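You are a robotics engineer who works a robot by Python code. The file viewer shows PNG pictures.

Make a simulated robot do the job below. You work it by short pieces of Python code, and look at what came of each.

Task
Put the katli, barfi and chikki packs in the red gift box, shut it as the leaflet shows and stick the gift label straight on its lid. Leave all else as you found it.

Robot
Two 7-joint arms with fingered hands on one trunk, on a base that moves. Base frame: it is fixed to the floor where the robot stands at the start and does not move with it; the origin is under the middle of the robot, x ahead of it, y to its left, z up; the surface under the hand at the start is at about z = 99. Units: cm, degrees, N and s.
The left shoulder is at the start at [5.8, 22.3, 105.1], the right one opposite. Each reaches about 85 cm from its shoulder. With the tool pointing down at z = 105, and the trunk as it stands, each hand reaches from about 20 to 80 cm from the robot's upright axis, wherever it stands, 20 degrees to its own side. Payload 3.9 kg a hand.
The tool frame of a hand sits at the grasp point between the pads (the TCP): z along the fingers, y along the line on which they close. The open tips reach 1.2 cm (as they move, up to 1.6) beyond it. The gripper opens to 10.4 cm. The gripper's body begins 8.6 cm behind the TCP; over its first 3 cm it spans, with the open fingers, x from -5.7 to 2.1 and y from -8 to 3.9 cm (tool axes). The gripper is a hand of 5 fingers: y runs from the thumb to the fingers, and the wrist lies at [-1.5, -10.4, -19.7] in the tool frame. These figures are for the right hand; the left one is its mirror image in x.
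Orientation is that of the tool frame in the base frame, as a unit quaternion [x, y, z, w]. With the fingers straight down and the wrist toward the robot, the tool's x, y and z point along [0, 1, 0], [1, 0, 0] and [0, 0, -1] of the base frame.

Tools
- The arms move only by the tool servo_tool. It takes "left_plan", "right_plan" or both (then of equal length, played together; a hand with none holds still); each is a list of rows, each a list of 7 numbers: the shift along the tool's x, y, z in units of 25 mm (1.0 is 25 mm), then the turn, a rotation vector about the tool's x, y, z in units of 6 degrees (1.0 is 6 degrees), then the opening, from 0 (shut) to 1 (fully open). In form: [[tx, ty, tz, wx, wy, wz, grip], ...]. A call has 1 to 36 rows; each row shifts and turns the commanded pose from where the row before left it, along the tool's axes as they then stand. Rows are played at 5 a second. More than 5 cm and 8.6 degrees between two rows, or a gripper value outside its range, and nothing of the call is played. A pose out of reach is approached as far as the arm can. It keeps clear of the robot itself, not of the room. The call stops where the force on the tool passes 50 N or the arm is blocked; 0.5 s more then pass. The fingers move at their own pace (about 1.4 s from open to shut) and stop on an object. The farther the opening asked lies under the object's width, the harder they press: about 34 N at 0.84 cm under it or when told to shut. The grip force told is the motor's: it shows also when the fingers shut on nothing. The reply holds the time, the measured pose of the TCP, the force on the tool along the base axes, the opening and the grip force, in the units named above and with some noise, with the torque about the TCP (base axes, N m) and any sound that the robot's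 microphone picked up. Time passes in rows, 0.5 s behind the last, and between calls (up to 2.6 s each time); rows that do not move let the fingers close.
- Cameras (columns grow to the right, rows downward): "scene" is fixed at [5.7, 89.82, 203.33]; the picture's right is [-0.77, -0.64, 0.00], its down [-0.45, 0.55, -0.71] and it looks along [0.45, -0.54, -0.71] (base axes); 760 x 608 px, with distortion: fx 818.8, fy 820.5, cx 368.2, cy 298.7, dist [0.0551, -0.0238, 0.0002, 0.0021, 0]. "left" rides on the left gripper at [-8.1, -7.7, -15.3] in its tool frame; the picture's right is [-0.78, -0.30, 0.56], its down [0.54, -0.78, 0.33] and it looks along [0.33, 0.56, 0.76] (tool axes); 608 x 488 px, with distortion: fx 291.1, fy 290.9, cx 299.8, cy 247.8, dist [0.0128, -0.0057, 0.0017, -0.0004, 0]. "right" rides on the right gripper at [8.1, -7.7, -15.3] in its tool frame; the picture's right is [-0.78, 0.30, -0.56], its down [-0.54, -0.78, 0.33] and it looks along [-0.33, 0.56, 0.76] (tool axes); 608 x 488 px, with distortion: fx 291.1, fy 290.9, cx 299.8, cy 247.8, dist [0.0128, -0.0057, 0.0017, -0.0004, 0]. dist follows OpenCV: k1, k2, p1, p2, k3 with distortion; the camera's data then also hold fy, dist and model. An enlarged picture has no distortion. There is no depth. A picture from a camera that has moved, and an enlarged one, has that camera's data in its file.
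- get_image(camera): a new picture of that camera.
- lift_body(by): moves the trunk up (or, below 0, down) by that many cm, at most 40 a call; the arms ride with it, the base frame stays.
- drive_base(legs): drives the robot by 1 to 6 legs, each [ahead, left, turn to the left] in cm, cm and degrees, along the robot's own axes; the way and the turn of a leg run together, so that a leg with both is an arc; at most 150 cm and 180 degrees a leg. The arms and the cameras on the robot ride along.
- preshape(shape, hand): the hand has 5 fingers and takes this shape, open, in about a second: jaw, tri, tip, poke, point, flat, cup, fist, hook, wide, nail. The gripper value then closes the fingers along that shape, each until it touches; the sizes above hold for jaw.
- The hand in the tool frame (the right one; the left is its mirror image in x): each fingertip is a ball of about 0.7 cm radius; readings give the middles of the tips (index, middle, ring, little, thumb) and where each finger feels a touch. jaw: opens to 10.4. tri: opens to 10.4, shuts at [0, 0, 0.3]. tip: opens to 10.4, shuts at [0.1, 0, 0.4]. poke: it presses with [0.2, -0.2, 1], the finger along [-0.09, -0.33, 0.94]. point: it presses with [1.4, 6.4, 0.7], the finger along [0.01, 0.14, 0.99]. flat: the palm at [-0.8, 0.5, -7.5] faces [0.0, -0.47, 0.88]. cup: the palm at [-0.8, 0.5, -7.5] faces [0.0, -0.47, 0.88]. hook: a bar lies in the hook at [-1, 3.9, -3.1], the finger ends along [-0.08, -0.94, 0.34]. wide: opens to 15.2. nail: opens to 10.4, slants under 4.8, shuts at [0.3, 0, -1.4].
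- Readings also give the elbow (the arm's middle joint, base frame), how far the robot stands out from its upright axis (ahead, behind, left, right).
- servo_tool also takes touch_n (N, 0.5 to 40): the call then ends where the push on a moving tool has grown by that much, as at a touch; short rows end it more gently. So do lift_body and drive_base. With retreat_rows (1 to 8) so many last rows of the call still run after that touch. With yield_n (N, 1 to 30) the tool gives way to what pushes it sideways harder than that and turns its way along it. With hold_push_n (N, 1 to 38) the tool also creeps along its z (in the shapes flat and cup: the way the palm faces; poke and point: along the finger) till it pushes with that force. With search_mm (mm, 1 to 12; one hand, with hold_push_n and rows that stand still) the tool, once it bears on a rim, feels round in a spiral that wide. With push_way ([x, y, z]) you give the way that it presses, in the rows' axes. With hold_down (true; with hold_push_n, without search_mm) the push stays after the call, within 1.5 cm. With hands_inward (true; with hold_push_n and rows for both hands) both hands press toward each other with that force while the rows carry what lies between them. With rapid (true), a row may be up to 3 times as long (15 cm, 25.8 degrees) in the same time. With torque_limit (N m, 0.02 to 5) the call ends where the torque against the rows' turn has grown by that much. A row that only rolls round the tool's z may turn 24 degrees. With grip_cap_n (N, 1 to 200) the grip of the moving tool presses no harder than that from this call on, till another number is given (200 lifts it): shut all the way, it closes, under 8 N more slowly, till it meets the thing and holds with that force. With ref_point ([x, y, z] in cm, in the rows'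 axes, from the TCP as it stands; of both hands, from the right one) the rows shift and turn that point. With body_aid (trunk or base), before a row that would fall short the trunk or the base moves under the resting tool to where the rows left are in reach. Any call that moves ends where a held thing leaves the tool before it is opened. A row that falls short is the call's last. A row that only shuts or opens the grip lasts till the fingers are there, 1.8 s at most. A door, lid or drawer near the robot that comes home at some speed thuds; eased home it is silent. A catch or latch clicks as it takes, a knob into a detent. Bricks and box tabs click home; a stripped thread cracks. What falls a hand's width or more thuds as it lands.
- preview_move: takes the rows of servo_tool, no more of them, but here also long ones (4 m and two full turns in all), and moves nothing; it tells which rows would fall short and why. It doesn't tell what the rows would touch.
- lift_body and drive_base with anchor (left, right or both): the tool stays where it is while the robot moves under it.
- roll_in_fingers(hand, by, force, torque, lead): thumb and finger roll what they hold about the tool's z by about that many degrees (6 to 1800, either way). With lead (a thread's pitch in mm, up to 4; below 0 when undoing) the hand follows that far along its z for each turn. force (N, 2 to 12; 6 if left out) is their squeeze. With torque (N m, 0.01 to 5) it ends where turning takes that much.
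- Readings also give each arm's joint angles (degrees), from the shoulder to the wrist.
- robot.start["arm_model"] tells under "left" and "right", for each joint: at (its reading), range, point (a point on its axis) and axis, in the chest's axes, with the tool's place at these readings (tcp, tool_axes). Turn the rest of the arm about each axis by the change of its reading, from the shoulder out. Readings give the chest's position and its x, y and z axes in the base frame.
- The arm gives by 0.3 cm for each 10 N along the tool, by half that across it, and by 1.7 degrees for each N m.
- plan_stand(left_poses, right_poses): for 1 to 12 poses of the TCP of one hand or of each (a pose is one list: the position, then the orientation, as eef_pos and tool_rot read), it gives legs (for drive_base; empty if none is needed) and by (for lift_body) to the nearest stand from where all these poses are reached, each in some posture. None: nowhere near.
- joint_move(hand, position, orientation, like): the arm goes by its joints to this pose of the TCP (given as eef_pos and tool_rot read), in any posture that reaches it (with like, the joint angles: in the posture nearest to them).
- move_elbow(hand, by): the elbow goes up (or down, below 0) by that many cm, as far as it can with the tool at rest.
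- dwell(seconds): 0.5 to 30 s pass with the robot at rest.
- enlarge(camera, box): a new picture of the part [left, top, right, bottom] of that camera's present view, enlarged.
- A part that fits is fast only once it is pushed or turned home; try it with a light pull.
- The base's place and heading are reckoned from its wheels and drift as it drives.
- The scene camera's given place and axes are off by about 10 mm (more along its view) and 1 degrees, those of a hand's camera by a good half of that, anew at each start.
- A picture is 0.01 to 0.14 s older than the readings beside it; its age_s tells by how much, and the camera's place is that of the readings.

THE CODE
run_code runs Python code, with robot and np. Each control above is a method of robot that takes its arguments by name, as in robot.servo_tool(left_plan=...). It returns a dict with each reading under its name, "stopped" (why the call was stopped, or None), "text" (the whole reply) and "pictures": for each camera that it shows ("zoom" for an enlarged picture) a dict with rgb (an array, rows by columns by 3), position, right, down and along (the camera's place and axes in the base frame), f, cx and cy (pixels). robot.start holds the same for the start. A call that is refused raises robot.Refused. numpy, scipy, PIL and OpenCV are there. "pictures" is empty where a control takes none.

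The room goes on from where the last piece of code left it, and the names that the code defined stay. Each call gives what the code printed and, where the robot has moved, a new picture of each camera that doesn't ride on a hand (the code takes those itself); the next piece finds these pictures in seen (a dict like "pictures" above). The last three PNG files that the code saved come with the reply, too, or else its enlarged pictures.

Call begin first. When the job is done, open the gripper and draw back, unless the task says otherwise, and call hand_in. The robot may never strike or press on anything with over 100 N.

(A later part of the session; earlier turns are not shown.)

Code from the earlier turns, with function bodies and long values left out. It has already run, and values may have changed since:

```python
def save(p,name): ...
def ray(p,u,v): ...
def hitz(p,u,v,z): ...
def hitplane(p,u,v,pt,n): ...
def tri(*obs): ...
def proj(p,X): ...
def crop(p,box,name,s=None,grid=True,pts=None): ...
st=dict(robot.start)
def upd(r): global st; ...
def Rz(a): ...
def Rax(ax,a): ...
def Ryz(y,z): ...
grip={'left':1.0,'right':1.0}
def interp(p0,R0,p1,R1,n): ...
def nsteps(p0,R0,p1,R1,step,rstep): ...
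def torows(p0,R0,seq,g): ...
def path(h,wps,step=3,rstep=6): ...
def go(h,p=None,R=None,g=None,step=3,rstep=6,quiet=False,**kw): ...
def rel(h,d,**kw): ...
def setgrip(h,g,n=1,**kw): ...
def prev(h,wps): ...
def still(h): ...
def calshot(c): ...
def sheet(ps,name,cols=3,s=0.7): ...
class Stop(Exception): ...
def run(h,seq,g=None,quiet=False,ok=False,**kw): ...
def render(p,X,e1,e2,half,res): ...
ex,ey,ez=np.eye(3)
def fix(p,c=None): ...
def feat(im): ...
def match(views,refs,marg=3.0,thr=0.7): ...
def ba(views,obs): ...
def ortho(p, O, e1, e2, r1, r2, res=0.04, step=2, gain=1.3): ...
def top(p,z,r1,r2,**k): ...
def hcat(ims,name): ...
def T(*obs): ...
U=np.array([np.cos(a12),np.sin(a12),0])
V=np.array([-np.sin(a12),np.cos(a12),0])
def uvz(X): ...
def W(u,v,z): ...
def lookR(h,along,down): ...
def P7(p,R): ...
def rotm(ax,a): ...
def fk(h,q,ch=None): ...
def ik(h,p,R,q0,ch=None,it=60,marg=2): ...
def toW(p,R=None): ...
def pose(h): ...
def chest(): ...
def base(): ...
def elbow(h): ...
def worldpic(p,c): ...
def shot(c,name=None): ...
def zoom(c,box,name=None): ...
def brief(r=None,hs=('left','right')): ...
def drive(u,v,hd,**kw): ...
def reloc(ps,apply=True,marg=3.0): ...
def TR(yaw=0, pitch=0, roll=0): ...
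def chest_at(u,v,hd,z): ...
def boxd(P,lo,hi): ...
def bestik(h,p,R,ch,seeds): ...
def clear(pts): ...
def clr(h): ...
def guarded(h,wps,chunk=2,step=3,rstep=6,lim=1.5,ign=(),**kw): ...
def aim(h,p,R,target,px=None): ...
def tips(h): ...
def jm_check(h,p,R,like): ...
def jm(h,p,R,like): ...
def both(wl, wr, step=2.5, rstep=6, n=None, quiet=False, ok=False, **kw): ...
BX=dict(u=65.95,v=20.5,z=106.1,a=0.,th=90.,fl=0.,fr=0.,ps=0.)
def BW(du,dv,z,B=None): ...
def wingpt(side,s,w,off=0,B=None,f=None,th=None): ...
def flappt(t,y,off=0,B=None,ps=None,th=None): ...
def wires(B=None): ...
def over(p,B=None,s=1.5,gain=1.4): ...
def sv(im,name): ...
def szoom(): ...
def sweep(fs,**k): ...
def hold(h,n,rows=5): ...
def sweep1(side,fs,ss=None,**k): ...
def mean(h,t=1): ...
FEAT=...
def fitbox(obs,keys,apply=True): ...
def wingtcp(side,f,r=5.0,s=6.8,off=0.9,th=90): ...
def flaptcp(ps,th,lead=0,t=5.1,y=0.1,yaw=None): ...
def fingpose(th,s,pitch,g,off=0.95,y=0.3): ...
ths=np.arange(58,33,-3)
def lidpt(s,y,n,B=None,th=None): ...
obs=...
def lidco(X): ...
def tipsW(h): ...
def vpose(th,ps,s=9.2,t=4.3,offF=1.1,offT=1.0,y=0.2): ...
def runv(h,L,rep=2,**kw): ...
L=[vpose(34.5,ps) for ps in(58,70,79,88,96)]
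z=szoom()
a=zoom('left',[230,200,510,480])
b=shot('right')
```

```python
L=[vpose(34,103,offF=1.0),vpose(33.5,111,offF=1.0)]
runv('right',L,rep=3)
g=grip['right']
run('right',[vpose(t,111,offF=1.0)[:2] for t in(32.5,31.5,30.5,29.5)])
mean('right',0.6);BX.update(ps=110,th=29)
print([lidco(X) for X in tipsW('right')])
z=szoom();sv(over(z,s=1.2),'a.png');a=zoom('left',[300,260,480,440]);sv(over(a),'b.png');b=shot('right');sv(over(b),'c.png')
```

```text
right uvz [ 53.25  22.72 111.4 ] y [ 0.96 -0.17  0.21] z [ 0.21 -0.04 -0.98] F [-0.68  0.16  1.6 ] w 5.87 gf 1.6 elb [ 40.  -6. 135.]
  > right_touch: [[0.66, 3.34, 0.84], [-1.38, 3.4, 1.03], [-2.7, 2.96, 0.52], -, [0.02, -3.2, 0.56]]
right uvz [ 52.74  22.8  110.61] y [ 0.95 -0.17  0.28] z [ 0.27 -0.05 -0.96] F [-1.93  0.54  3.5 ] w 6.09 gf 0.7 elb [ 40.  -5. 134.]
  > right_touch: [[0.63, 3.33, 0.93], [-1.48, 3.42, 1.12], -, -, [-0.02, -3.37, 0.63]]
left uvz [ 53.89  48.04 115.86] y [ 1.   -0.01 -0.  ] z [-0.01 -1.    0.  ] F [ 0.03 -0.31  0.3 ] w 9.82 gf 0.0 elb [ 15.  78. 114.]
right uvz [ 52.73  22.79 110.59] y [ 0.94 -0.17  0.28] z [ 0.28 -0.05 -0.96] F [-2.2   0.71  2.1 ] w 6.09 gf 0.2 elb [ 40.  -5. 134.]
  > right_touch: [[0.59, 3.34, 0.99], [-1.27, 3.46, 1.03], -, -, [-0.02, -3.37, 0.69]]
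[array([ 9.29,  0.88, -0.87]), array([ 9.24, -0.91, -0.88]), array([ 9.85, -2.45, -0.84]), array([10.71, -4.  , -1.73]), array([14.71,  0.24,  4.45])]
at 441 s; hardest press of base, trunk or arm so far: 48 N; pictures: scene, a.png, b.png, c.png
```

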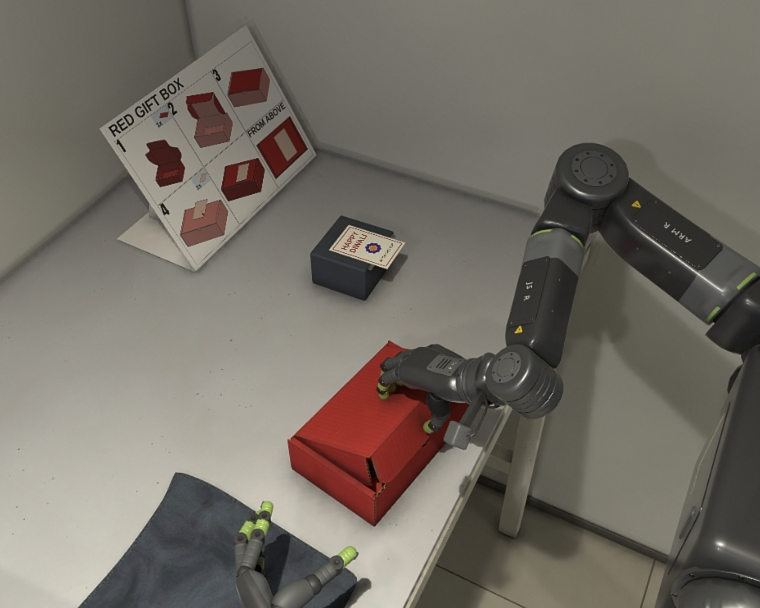

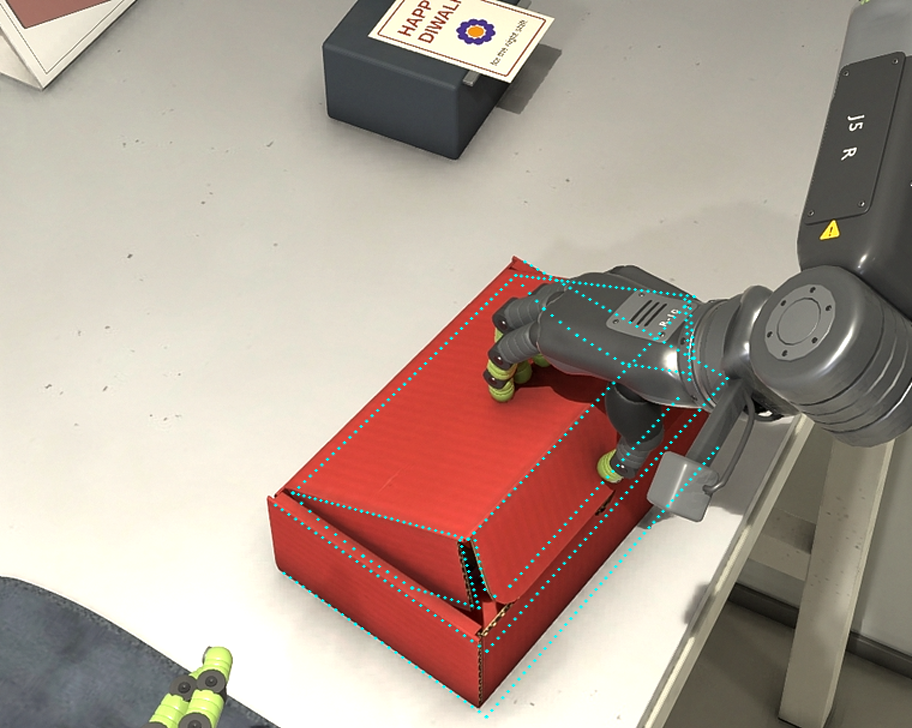

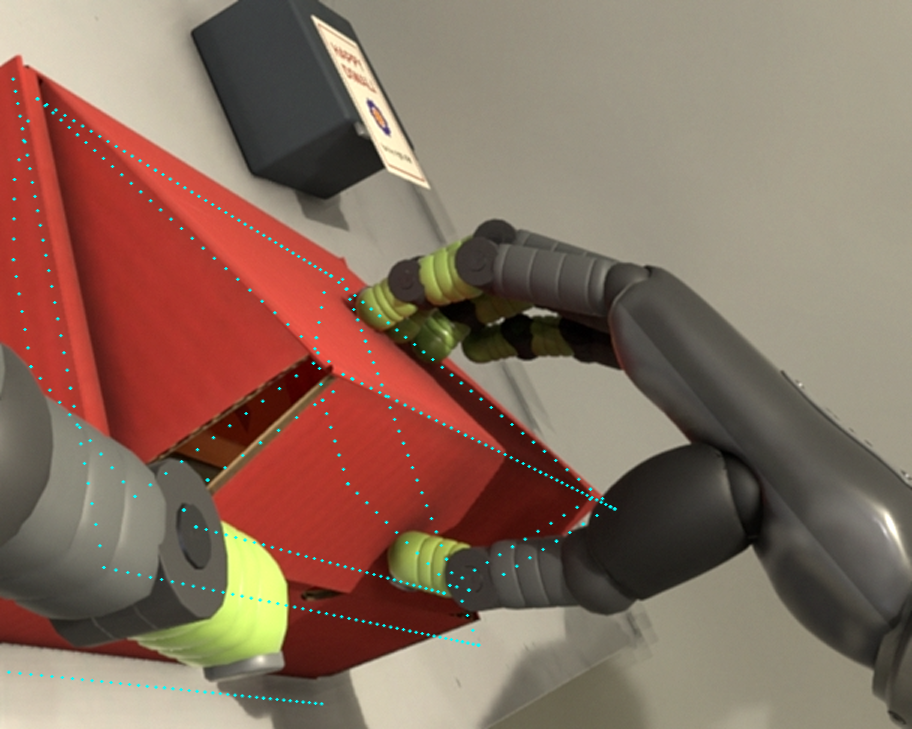

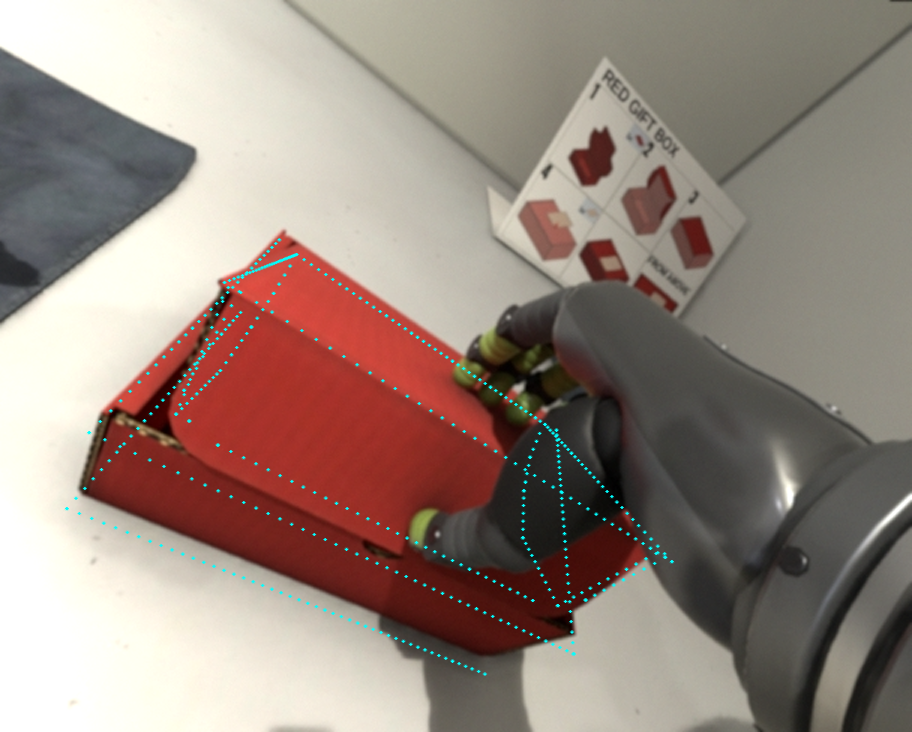

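```python
obs=[(z,1.2,'lidL',459,541),(z,1.2,'wL',475,610),(z,1.2,'flb',479,707),(z,1.2,'blb',275,565),(z,1.2,'flt',480,634),(z,1.2,'fL',503,601),(z,1.2,'blt',268,498),(z,1.2,'brt',515,257),
 (a,1.5,'lidL',318,358),(a,1.5,'lidR',601,494),(a,1.5,'blt',18,57),(a,1.5,'frt',479,616),(b,1.5,'lidL',220,281),(b,1.5,'blt',284,231),(b,1.5,'flb',81,490),(b,1.5,'frt',575,632),(b,1.5,'fL',181,445)]
fitbox(obs,['u','v','a','th','fl','ps'])
Rl=Rz(BX['a'])*TR(-90)
pb=BW(0.15+1.4,1.0,102.6)
print(uvz(pb));prev('left',[(W(66,42,120),TR(-40,0,-30)),(pb+ez*12+U*2,Rl),(pb+U*1.5,Rl)])
```

```text
{'u': 64.89, 'v': 20.35, 'a': -10.17, 'th': 26.94, 'fl': 94.24, 'ps': 95.75} res [ 1.7 -2.7 -6.  -4.8 -2.3  0.8 -0.6  0.8 -1.4  4.6  2.   1.8 -2.1 -0.2 -0.8 -1.5  2.2  3.1 -4.   1.8 -5.5  2.8 -6.3  2.8  6.6  2.7  0.2  2.2  0.5  2.5 -1.5
  2.4 -1.8 -4.5]
[ 66.59  21.06 102.6 ]
left hand would fall short: row 2, 3 (row 2: the arm is stretched; short by 2.7 cm and 8.0 degrees; the last pose is in reach with the trunk moved by -10.0 cm; with body_aid the robot looks for a place from which the rows are in reach)
left fingertips at the last pose, as now bent (base frame): [[61.9, 30.3, 102.3], [63.6, 30.0, 102.3], [65.3, 30.0, 102.7], [66.8, 30.3, 104.6], [61.9, 41.7, 102.5]]
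at 441 s; hardest press of base, trunk or arm so far: 48 N; pictures: scene
```

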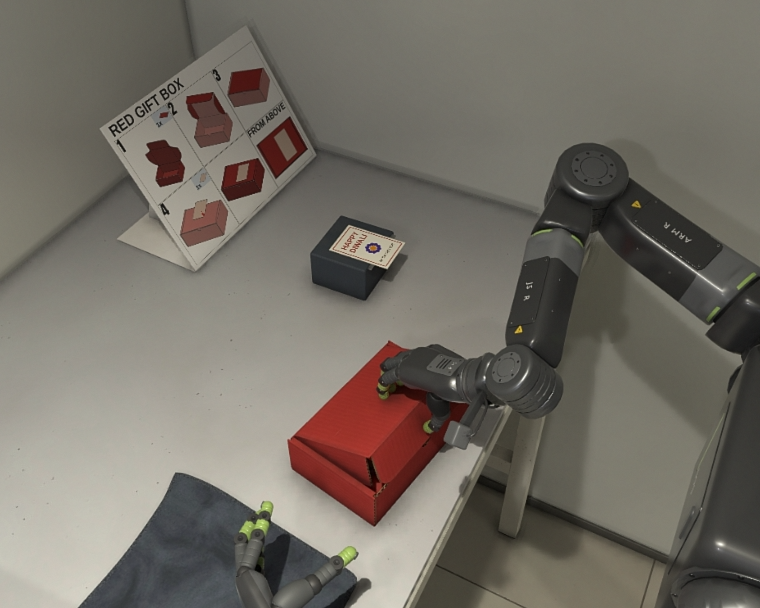

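```python
Rl=Rz(BX['a']-15)*TR(0,0,-70)
def bco(X): 
    d=Rz(-BX['a']).apply(X-BW(0,0,0));return uvz(d)
def bstop(du,y,z=104.3): return BW(du,y,z)-Rl.apply([1.11,5.85,0.38])
wps=[(bstop(2.0,20,110),Rl),(bstop(2.2,15,104.5),Rl),(bstop(2.2,10.4),Rl)]
prev('left',wps)
guarded('left',wps,chunk=6,step=1.5,ign=('lid','box'))
print([bco(X) for X in tipsW('left')])
z=szoom();sv(over(z,s=1.2),'a.png');a=shot('left');sv(over(a),'b.png')
```

```text
every row is in reach
left fingertips at the last pose, as now bent (base frame): [[60.4, 44.4, 106.0], [60.9, 44.8, 104.4], [61.2, 45.7, 102.9], [61.5, 48.0, 102.2], [49.3, 47.2, 105.5]]
left uvz [ 63.46  32.54 105.56] y [ 0.9  -0.43 -0.  ] z [-0.4  -0.85 -0.34] F [ 0.26  0.25 -0.1 ] w 10.32 gf 0.1 elb [ 34.  64. 110.]
  > left_touch: [-, -, -, -, [-0.14, -5.77, 0.79]]
  > right_touch: [[0.55, 3.31, 0.9], [-1.3, 3.5, 0.98], -, -, [0.0, -3.56, 0.56]]
{'lid': 11.5, 'leaf': 63.0, 'table': 7.3, 'wall': 85.2, 'box': 16.7, 'mach': 21.8} [52.2, 30.0, -47.1, 65.7, 120.8, -57.6, 2.8]
[array([  1.49,   9.82, 106.01]), array([  2.1 ,  10.26, 104.36]), array([  2.39,  11.14, 102.97]), array([  2.74,  13.45, 102.09]), array([ -9.44,  13.25, 105.4 ])]
at 447 s; hardest press of base, trunk or arm so far: 48 N; pictures: scene, a.png, b.png
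```

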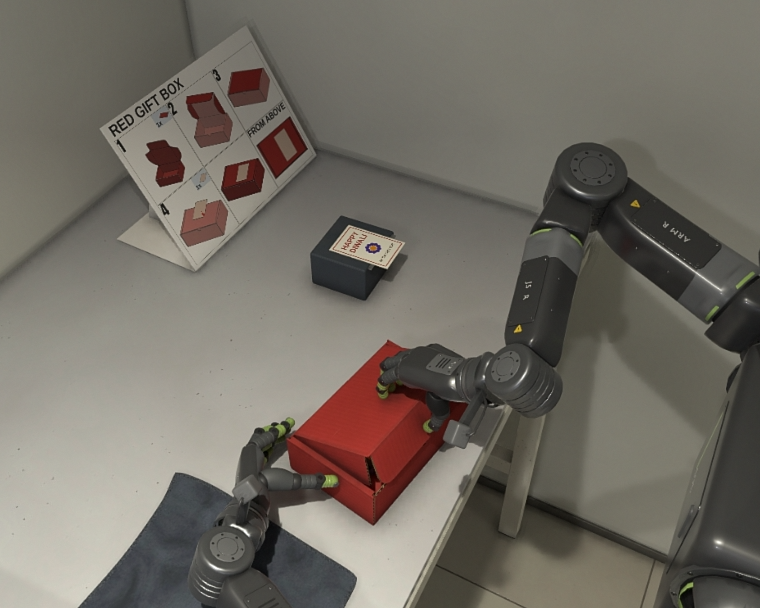

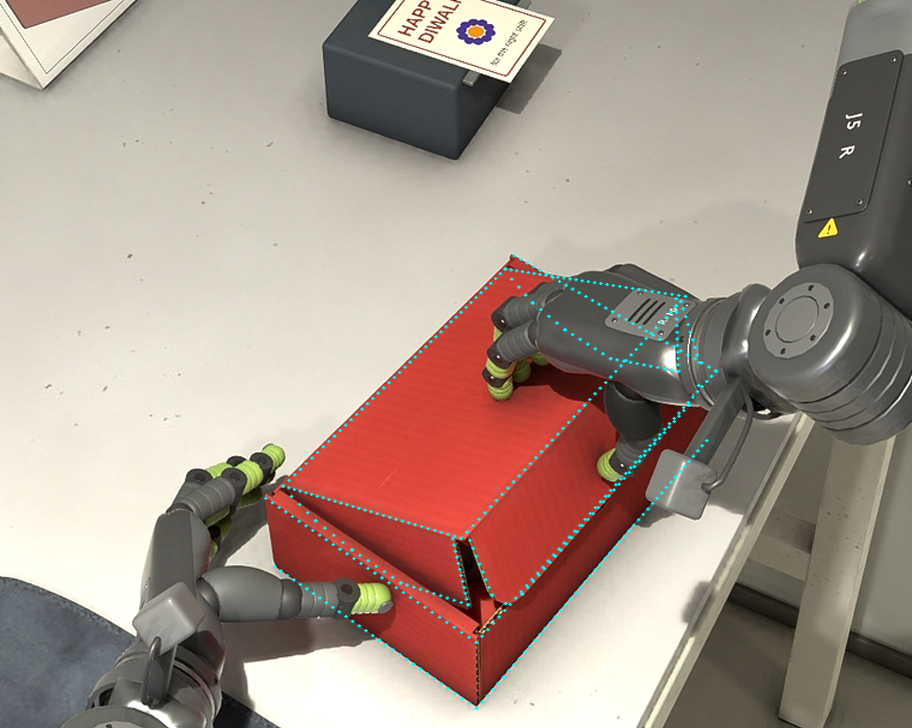

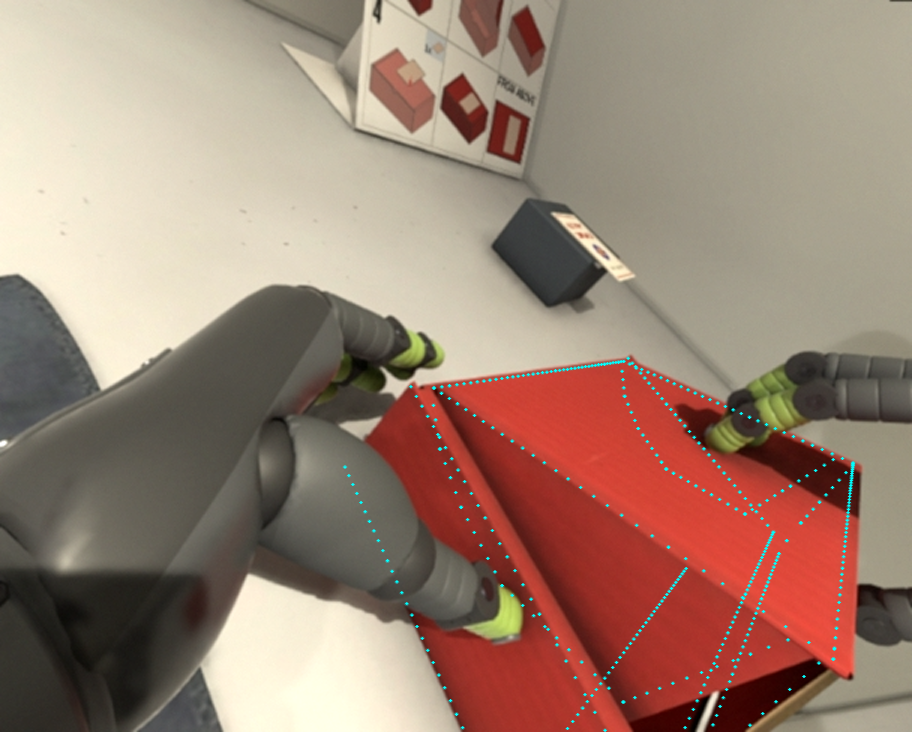

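```python
r=go('left',bstop(1.35,10.5,103.7),Rl,step=0.25)
print([bco(X) for X in tipsW('left')])
print([lidco(X) for X in tipsW('right')])
th_=lidco(tipsW('right')[4]);f=np.radians(BX['ps']);print('thumb t,off',(th_[0]-15.05)*np.cos(f)+th_[2]*np.sin(f),(th_[0]-15.05)*np.sin(f)-th_[2]*np.cos(f))
s0=lidco(tipsW('right')[0])[0];print(grip['right'],[vpose(30,ps,s=s0,t=4.1,offF=1.1,offT=0.9)[2:] for ps in(96,104,112)])
```

```text
left uvz [ 62.95  32.78 104.84] y [ 0.91 -0.42  0.  ] z [-0.39 -0.85 -0.34] F [-0.47  0.62 -0.1 ] w 10.31 gf 0.0 elb [ 33.  64. 110.]
  > right_touch: [[0.61, 3.31, 0.9], [-1.32, 3.52, 0.95], -, -, [-0.03, -3.45, 0.61]]
[array([  0.96,  10.03, 105.31]), array([  1.58,  10.48, 103.67]), array([  1.87,  11.37, 102.28]), array([  2.19,  13.68, 101.41]), array([ -9.97,  13.21, 104.76])]
[array([ 9.83,  0.93, -0.94]), array([ 9.78, -0.86, -0.95]), array([10.4 , -2.4 , -0.93]), array([11.23, -3.95, -1.85]), array([15.47,  0.22,  4.3 ])]
thumb t,off 4.23734035057673 0.8505235198637877
0.5910344957344998 [(np.float64(0.6146877471697497), np.float64(12.841059128039113)), (np.float64(0.5761560594710687), np.float64(16.082400437823146)), (np.float64(0.534318896749484), np.float64(19.232059517944933))]
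at 448 s; hardest press of base, trunk or arm so far: 48 N; pictures: scene
```

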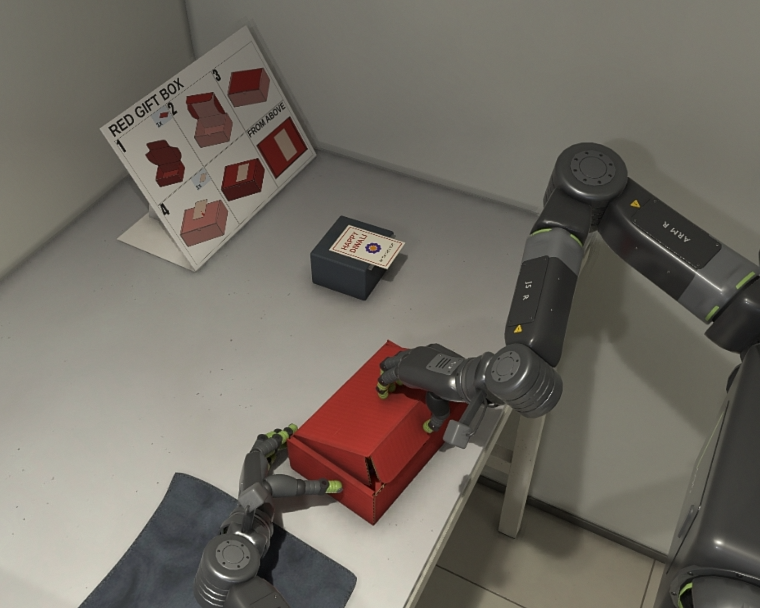

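```python
go('left',bstop(1.05,10.5,103.7),Rl,step=0.2)
K=dict(s=9.8,t=4.2,offF=0.95,offT=0.85)
run('right',[vpose(t,96,**K)[:2] for t in(28,29,30)])
L=[vpose(30,104,**K),vpose(30,113,**K)];L=[(p,R,g-0.008) for p,R,g,_ in L]
runv('right',L,rep=3)
mean('right',0.6);BX.update(ps=110,th=30)
z=szoom();sv(over(z,s=1.2),'a.png');a=shot('left');sv(over(a),'b.png');b=shot('right');sv(over(b),'c.png')
```

```text
left uvz [ 62.58  32.96 104.8 ] y [ 0.9  -0.43  0.  ] z [-0.4  -0.85 -0.34] F [ 0.34  0.13 -0.3 ] w 10.41 gf 0.0 elb [ 33.  65. 110.]
  > right_touch: [[0.55, 3.25, 0.89], [-1.34, 3.46, 0.97], -, -, [-0.04, -3.38, 0.57]]
right uvz [ 53.06  22.62 111.16] y [ 0.96 -0.17  0.22] z [ 0.21 -0.04 -0.98] F [-1.74  1.83  2.1 ] w 6.14 gf 0.8 elb [ 40.  -6. 134.]
  > left_touch: [[-0.77, 4.22, -1.87], -, -, -, -]
  > right_touch: [[0.6, 3.32, 0.83], [-1.42, 3.6, 1.06], -, -, [0.03, -3.57, 0.59]]
right uvz [ 53.6   22.52 110.99] y [ 0.93 -0.17  0.33] z [ 0.32 -0.06 -0.94] F [-2.54  0.99  1.1 ] w 5.17 gf 2.0 elb [ 41.  -5. 134.]
  > right_touch: [[0.61, 2.89, 0.77], [-1.4, 3.13, 0.97], -, -, [0.0, -2.82, 0.64]]
left uvz [ 62.6   32.97 104.81] y [ 0.9  -0.43  0.  ] z [-0.4  -0.85 -0.34] F [ 0.7  -0.06 -1.2 ] w 10.1 gf 0.1 elb [ 33.  65. 110.]
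right uvz [ 53.61  22.54 111.  ] y [ 0.93 -0.17  0.33] z [ 0.32 -0.06 -0.94] F [-2.22  0.61  2.  ] w 5.31 gf 1.5 elb [ 41.  -5. 134.]
  > right_touch: [[0.48, 2.95, 0.81], [-1.11, 2.92, 0.85], -, -, [-0.06, -3.03, 0.6]]
at 453 s; hardest press of base, trunk or arm so far: 48 N; pictures: scene, a.png, b.png, c.png
```

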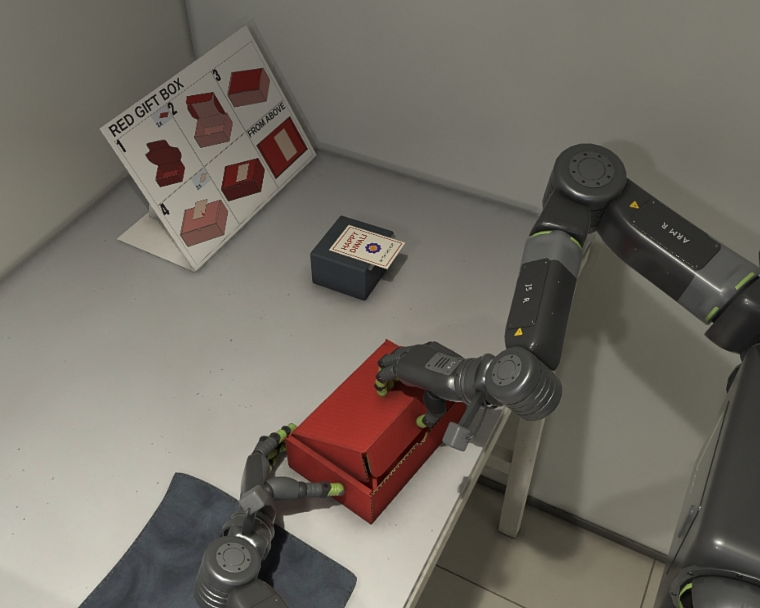

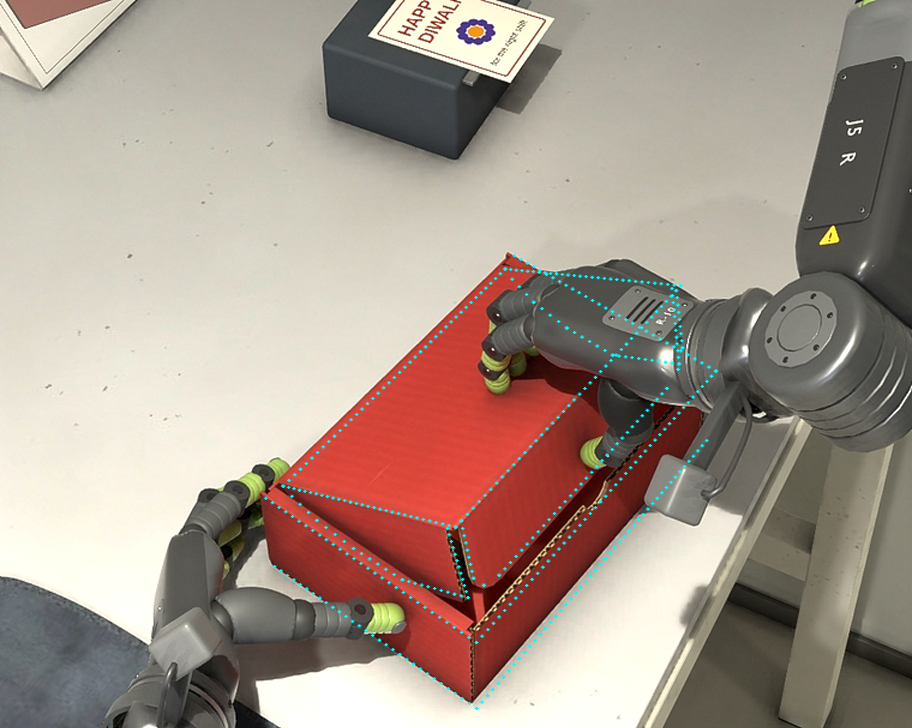

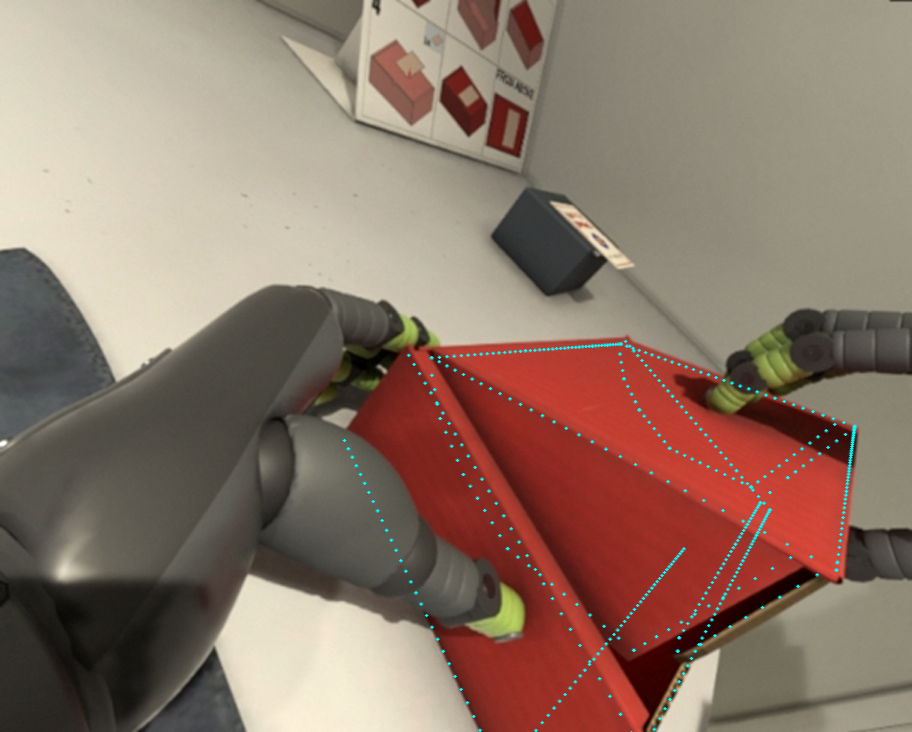

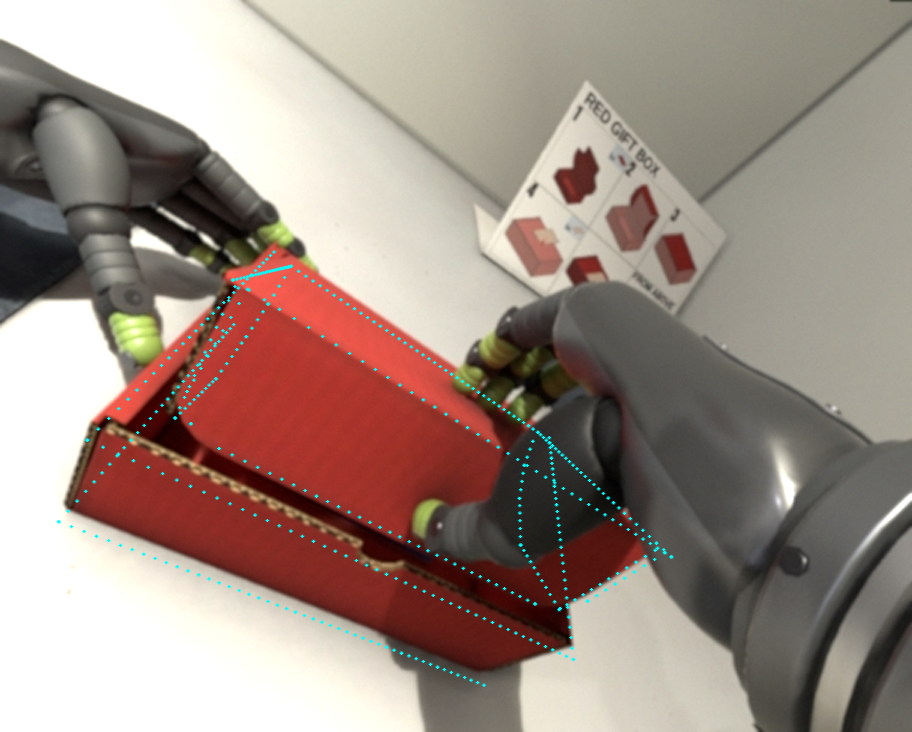

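```python
BX.update(u=65.2,a=-10.4,th=29.4,ps=109)
H=lidpt(0,0,0);axh=Rz(BX['a']).apply(V)
p0,R0_=pose('right')
def rotH(p,R,d):
    Q=Rax(axh,-d);return H+Q.apply(p-H),Q*R
print(uvz(rotH(p0,R0_,8)[0]))
run('right',[rotH(p0,R0_,d) for d in np.arange(1,8.6,0.75)])
mean('right',0.6);BX.update(th=21)
z=szoom();sv(over(z,s=1.2),'a.png');a=shot('left');sv(over(a),'b.png');b=shot('right');save(b,'c.png');crop(b,(20,150,420,470),'c.png',grid=False)
print([bco(X) for X in tipsW('right')])
```

```text
[ 53.04  22.64 109.34]
right uvz [ 53.03  22.54 109.13] y [ 0.87 -0.16  0.47] z [ 0.46 -0.08 -0.88] F [-4.22 -2.32  1.6 ] w 5.34 gf 1.7 elb [ 41.  -3. 133.]
  > left_touch: [[-0.56, 4.61, 0.56], -, -, -, -]
  > right_touch: [-, [-1.33, 3.09, 0.99], -, -, [-0.11, -3.1, 0.56]]
left uvz [ 62.59  33.04 104.72] y [ 0.91 -0.42  0.  ] z [-0.4  -0.85 -0.34] F [ 5.2   0.76 -0.5 ] w 10.12 gf 0.1 elb [ 32.  65. 110.]
right uvz [ 53.03  22.54 109.13] y [ 0.87 -0.16  0.47] z [ 0.46 -0.08 -0.88] F [-3.47 -1.26  2.  ] w 5.34 gf 1.5 elb [ 41.  -3. 133.]
  > left_touch: [[-0.59, 4.62, 0.55], -, -, -, -]
  > right_touch: [-, [-1.29, 3.16, 1.03], -, -, [-0.1, -3.08, 0.64]]
[array([ -9.26,   0.59, 110.33]), array([ -9.25,  -1.15, 110.34]), array([ -9.46,  -2.69, 110.63]), array([-10.16,  -4.25, 111.59]), array([-15.39,  -0.09, 107.21])]
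at 456 s; hardest press of base, trunk or arm so far: 48 N; pictures: scene, a.png, b.png, c.png
```

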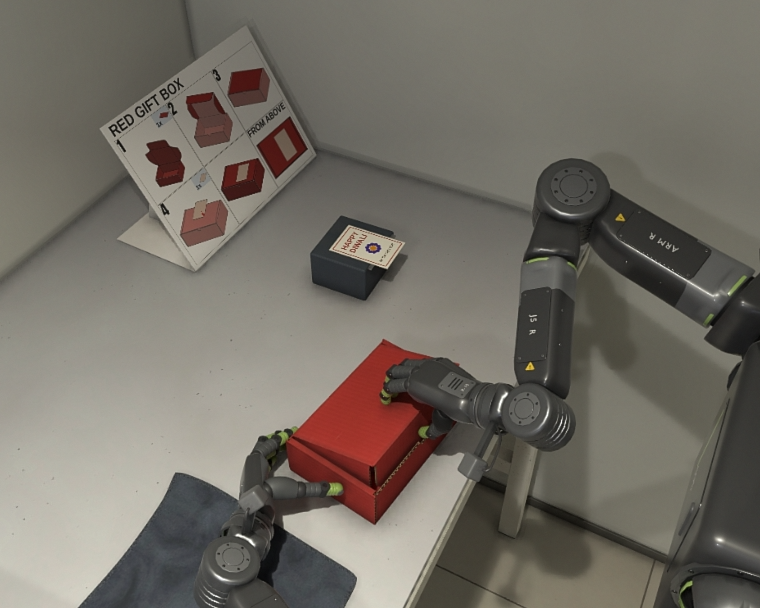

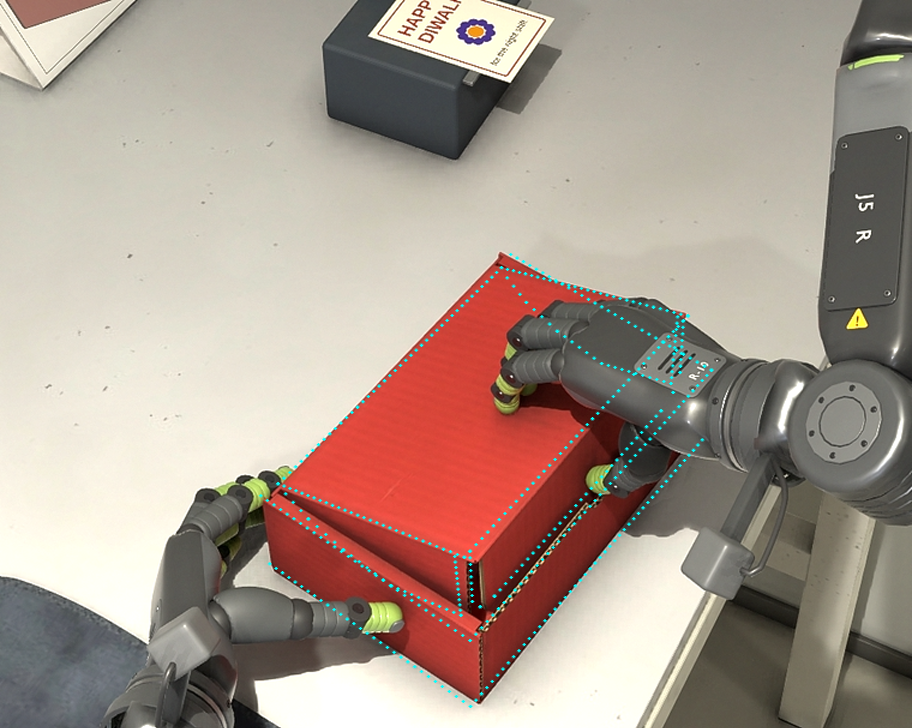

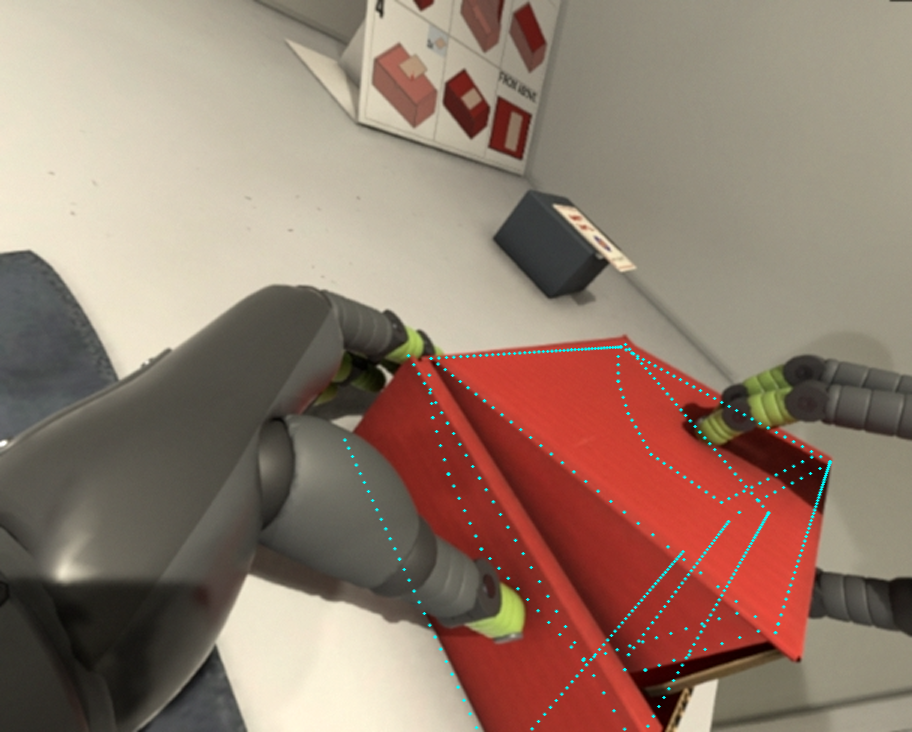

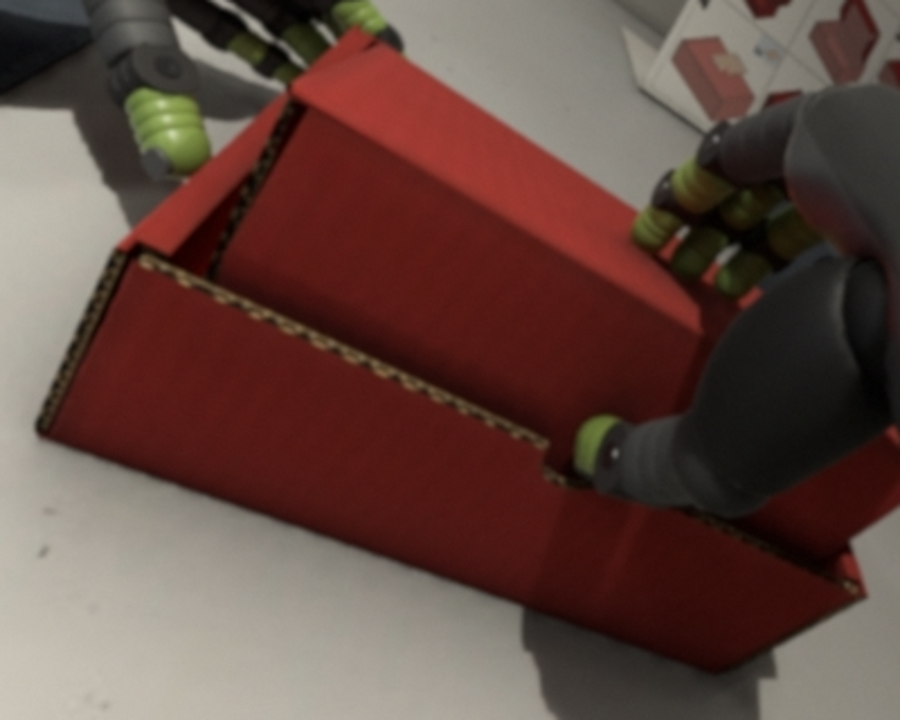

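```python
BX.update(u=65.3,v=20.1,a=-8.5)
s0=10.0
def fp(th,pitch,g): 
    p,R=fingpose(th,s0,pitch,g,off=0.95,y=bco(pose('right')[0])[1]);return p,R,g
print([lidco(X) for X in tipsW('right')])
runv('right',[fp(19.8,24,0.59),fp(19.3,18,0.66)],rep=3)
run('right',[fp(t,np.interp(t,[4,19],[4,18]),0.66)[:2] for t in np.arange(18,5,-1.2)])
mean('right',0.6);BX.update(th=6,ps=95)
z=szoom();sv(over(z,s=1.2),'a.png');a=shot('left');sv(over(a),'b.png');b=shot('right','c.png')
```

```text
[array([10.1 ,  1.13, -0.78]), array([10.15, -0.61, -0.77]), array([10.5 , -2.14, -0.95]), array([11.55, -3.68, -1.57]), array([14.72,  0.65,  4.33])]
right uvz [ 52.15  22.83 109.27] y [ 0.94 -0.14  0.31] z [ 0.31 -0.05 -0.95] F [ 0.51 -0.01 -0.5 ] w 6.7 gf 0.0 elb [ 41.  -5. 134.]
  > left_touch: [[-0.55, 4.15, 0.71], -, -, -, -]
right uvz [ 51.39  22.99 107.95] y [ 0.98 -0.15  0.1 ] z [ 0.1  -0.01 -0.99] F [0.9  0.82 2.1 ] w 6.69 gf 0.0 elb [ 40.  -6. 133.]
  > right_touch: [-, [-1.16, 4.0, 1.24], -, -, -]
left uvz [ 62.51  33.02 104.84] y [ 0.9  -0.43  0.  ] z [-0.4  -0.85 -0.34] F [-0.07 -0.29 -0.9 ] w 10.4 gf 0.1 elb [ 32.  64. 110.]
right uvz [ 51.38  22.98 107.95] y [ 0.98 -0.15  0.1 ] z [ 0.1  -0.01 -0.99] F [ 0.13 -0.34  1.1 ] w 6.68 gf 0.0 elb [ 40.  -6. 133.]
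  > right_touch: [-, [-0.97, 4.0, 1.17], -, -, -]
at 461 s; hardest press of base, trunk or arm so far: 48 N; pictures: scene, a.png, b.png, c.png
```

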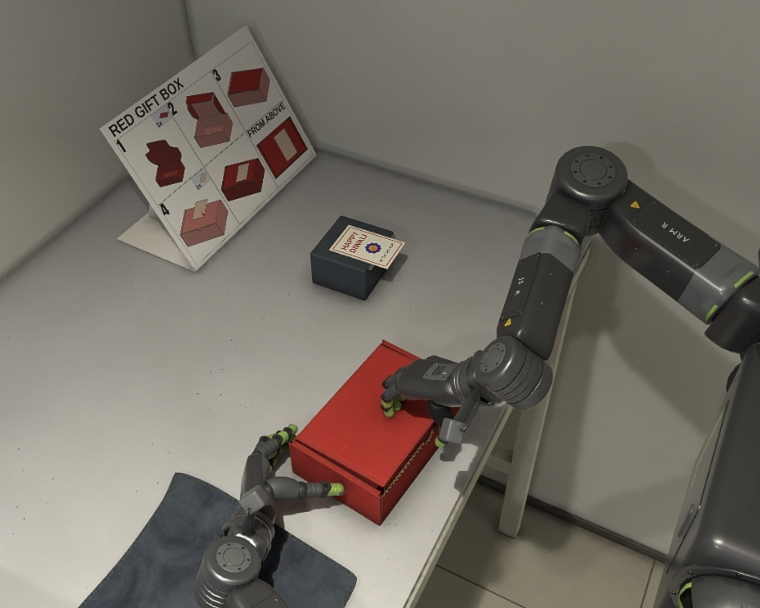

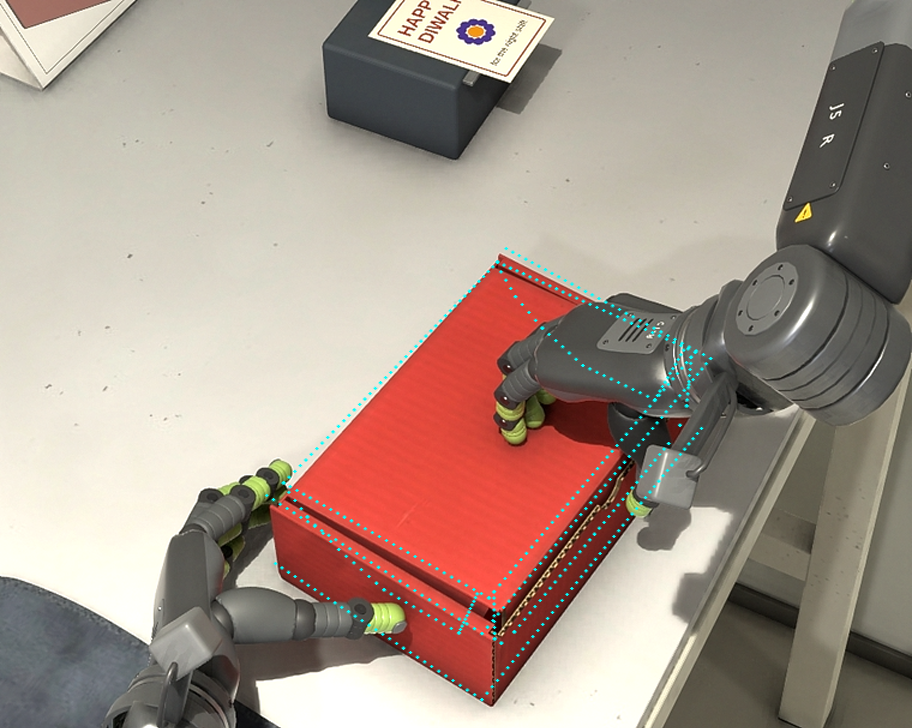

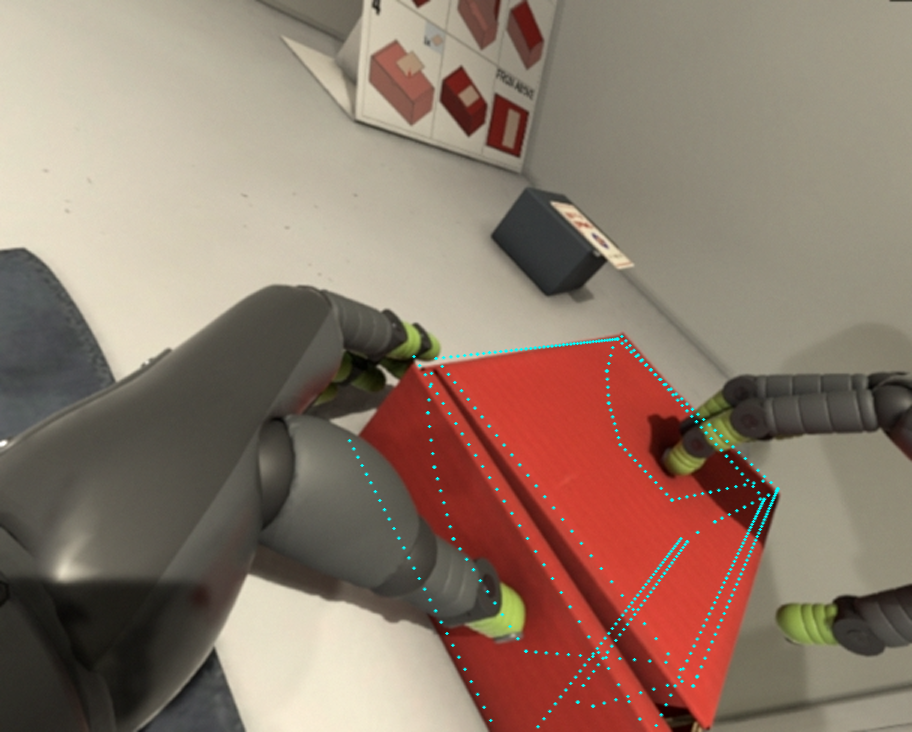

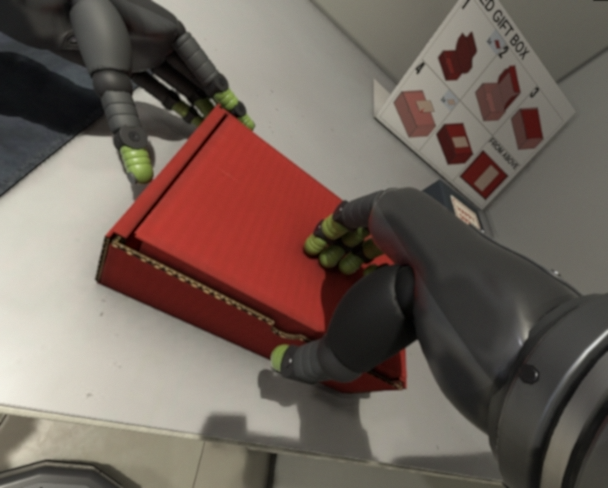

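```python
run('left',path('left',[(bstop(2.5,12.5,104),Rl),(bstop(2.5,20,108),Rl)],step=1.5))
p,R=pose('right')
r=go('right',p-ez*1.8,R,step=0.15,touch_n=8)
mean('right',1.0)
z=szoom();save(z,'a.png');a=shot('left','b.png');b=shot('right','c.png')
print([bco(X) for X in tipsW('right')])
```

```text
left uvz [ 65.44  42.03 109.27] y [ 0.91 -0.43 -0.  ] z [-0.4  -0.85 -0.35] F [0.65 0.16 0.1 ] w 10.37 gf 0.1 elb [ 34.  66. 114.]
STOPPED: stopped in row 12 (right hand): the force on the tool changed by as much as was asked; the commanded pose now lies on the row's line, as far along as the tool got
right uvz [ 51.5   23.01 107.12] y [ 0.98 -0.14  0.11] z [ 0.11 -0.01 -0.99] F [-0.26 -0.25  3.6 ] w 6.75 gf 0.1 elb [ 41.  -7. 132.]
  > right_touch: [-, [-1.01, 4.07, 1.25], -, -, -]
  > stopped in row 12 (right hand): the force on the tool changed by as much as was asked; the commanded pose now lies on the row's line, as far along as the tool got
left uvz [ 65.38  41.94 109.19] y [ 0.9  -0.43 -0.  ] z [-0.4  -0.85 -0.35] F [ 0.32 -0.38 -1.  ] w 10.37 gf 0.1 elb [ 34.  66. 114.]
right uvz [ 51.46  22.93 107.04] y [ 0.98 -0.15  0.11] z [ 0.11 -0.02 -0.99] F [0.25 0.66 1.9 ] w 6.78 gf 0.1 elb [ 41.  -6. 132.]
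  > right_touch: [-, [-0.86, 4.15, 1.27], -, -, -]
[array([ -9.93,   1.36, 107.07]), array([ -9.91,  -0.39, 107.18]), array([ -9.96,  -1.92, 107.38]), array([-10.31,  -3.45, 108.63]), array([-18.37,   0.7 , 106.29])]
at 467 s; hardest press of base, trunk or arm so far: 48 N; pictures: scene, a.png, b.png, c.png
```

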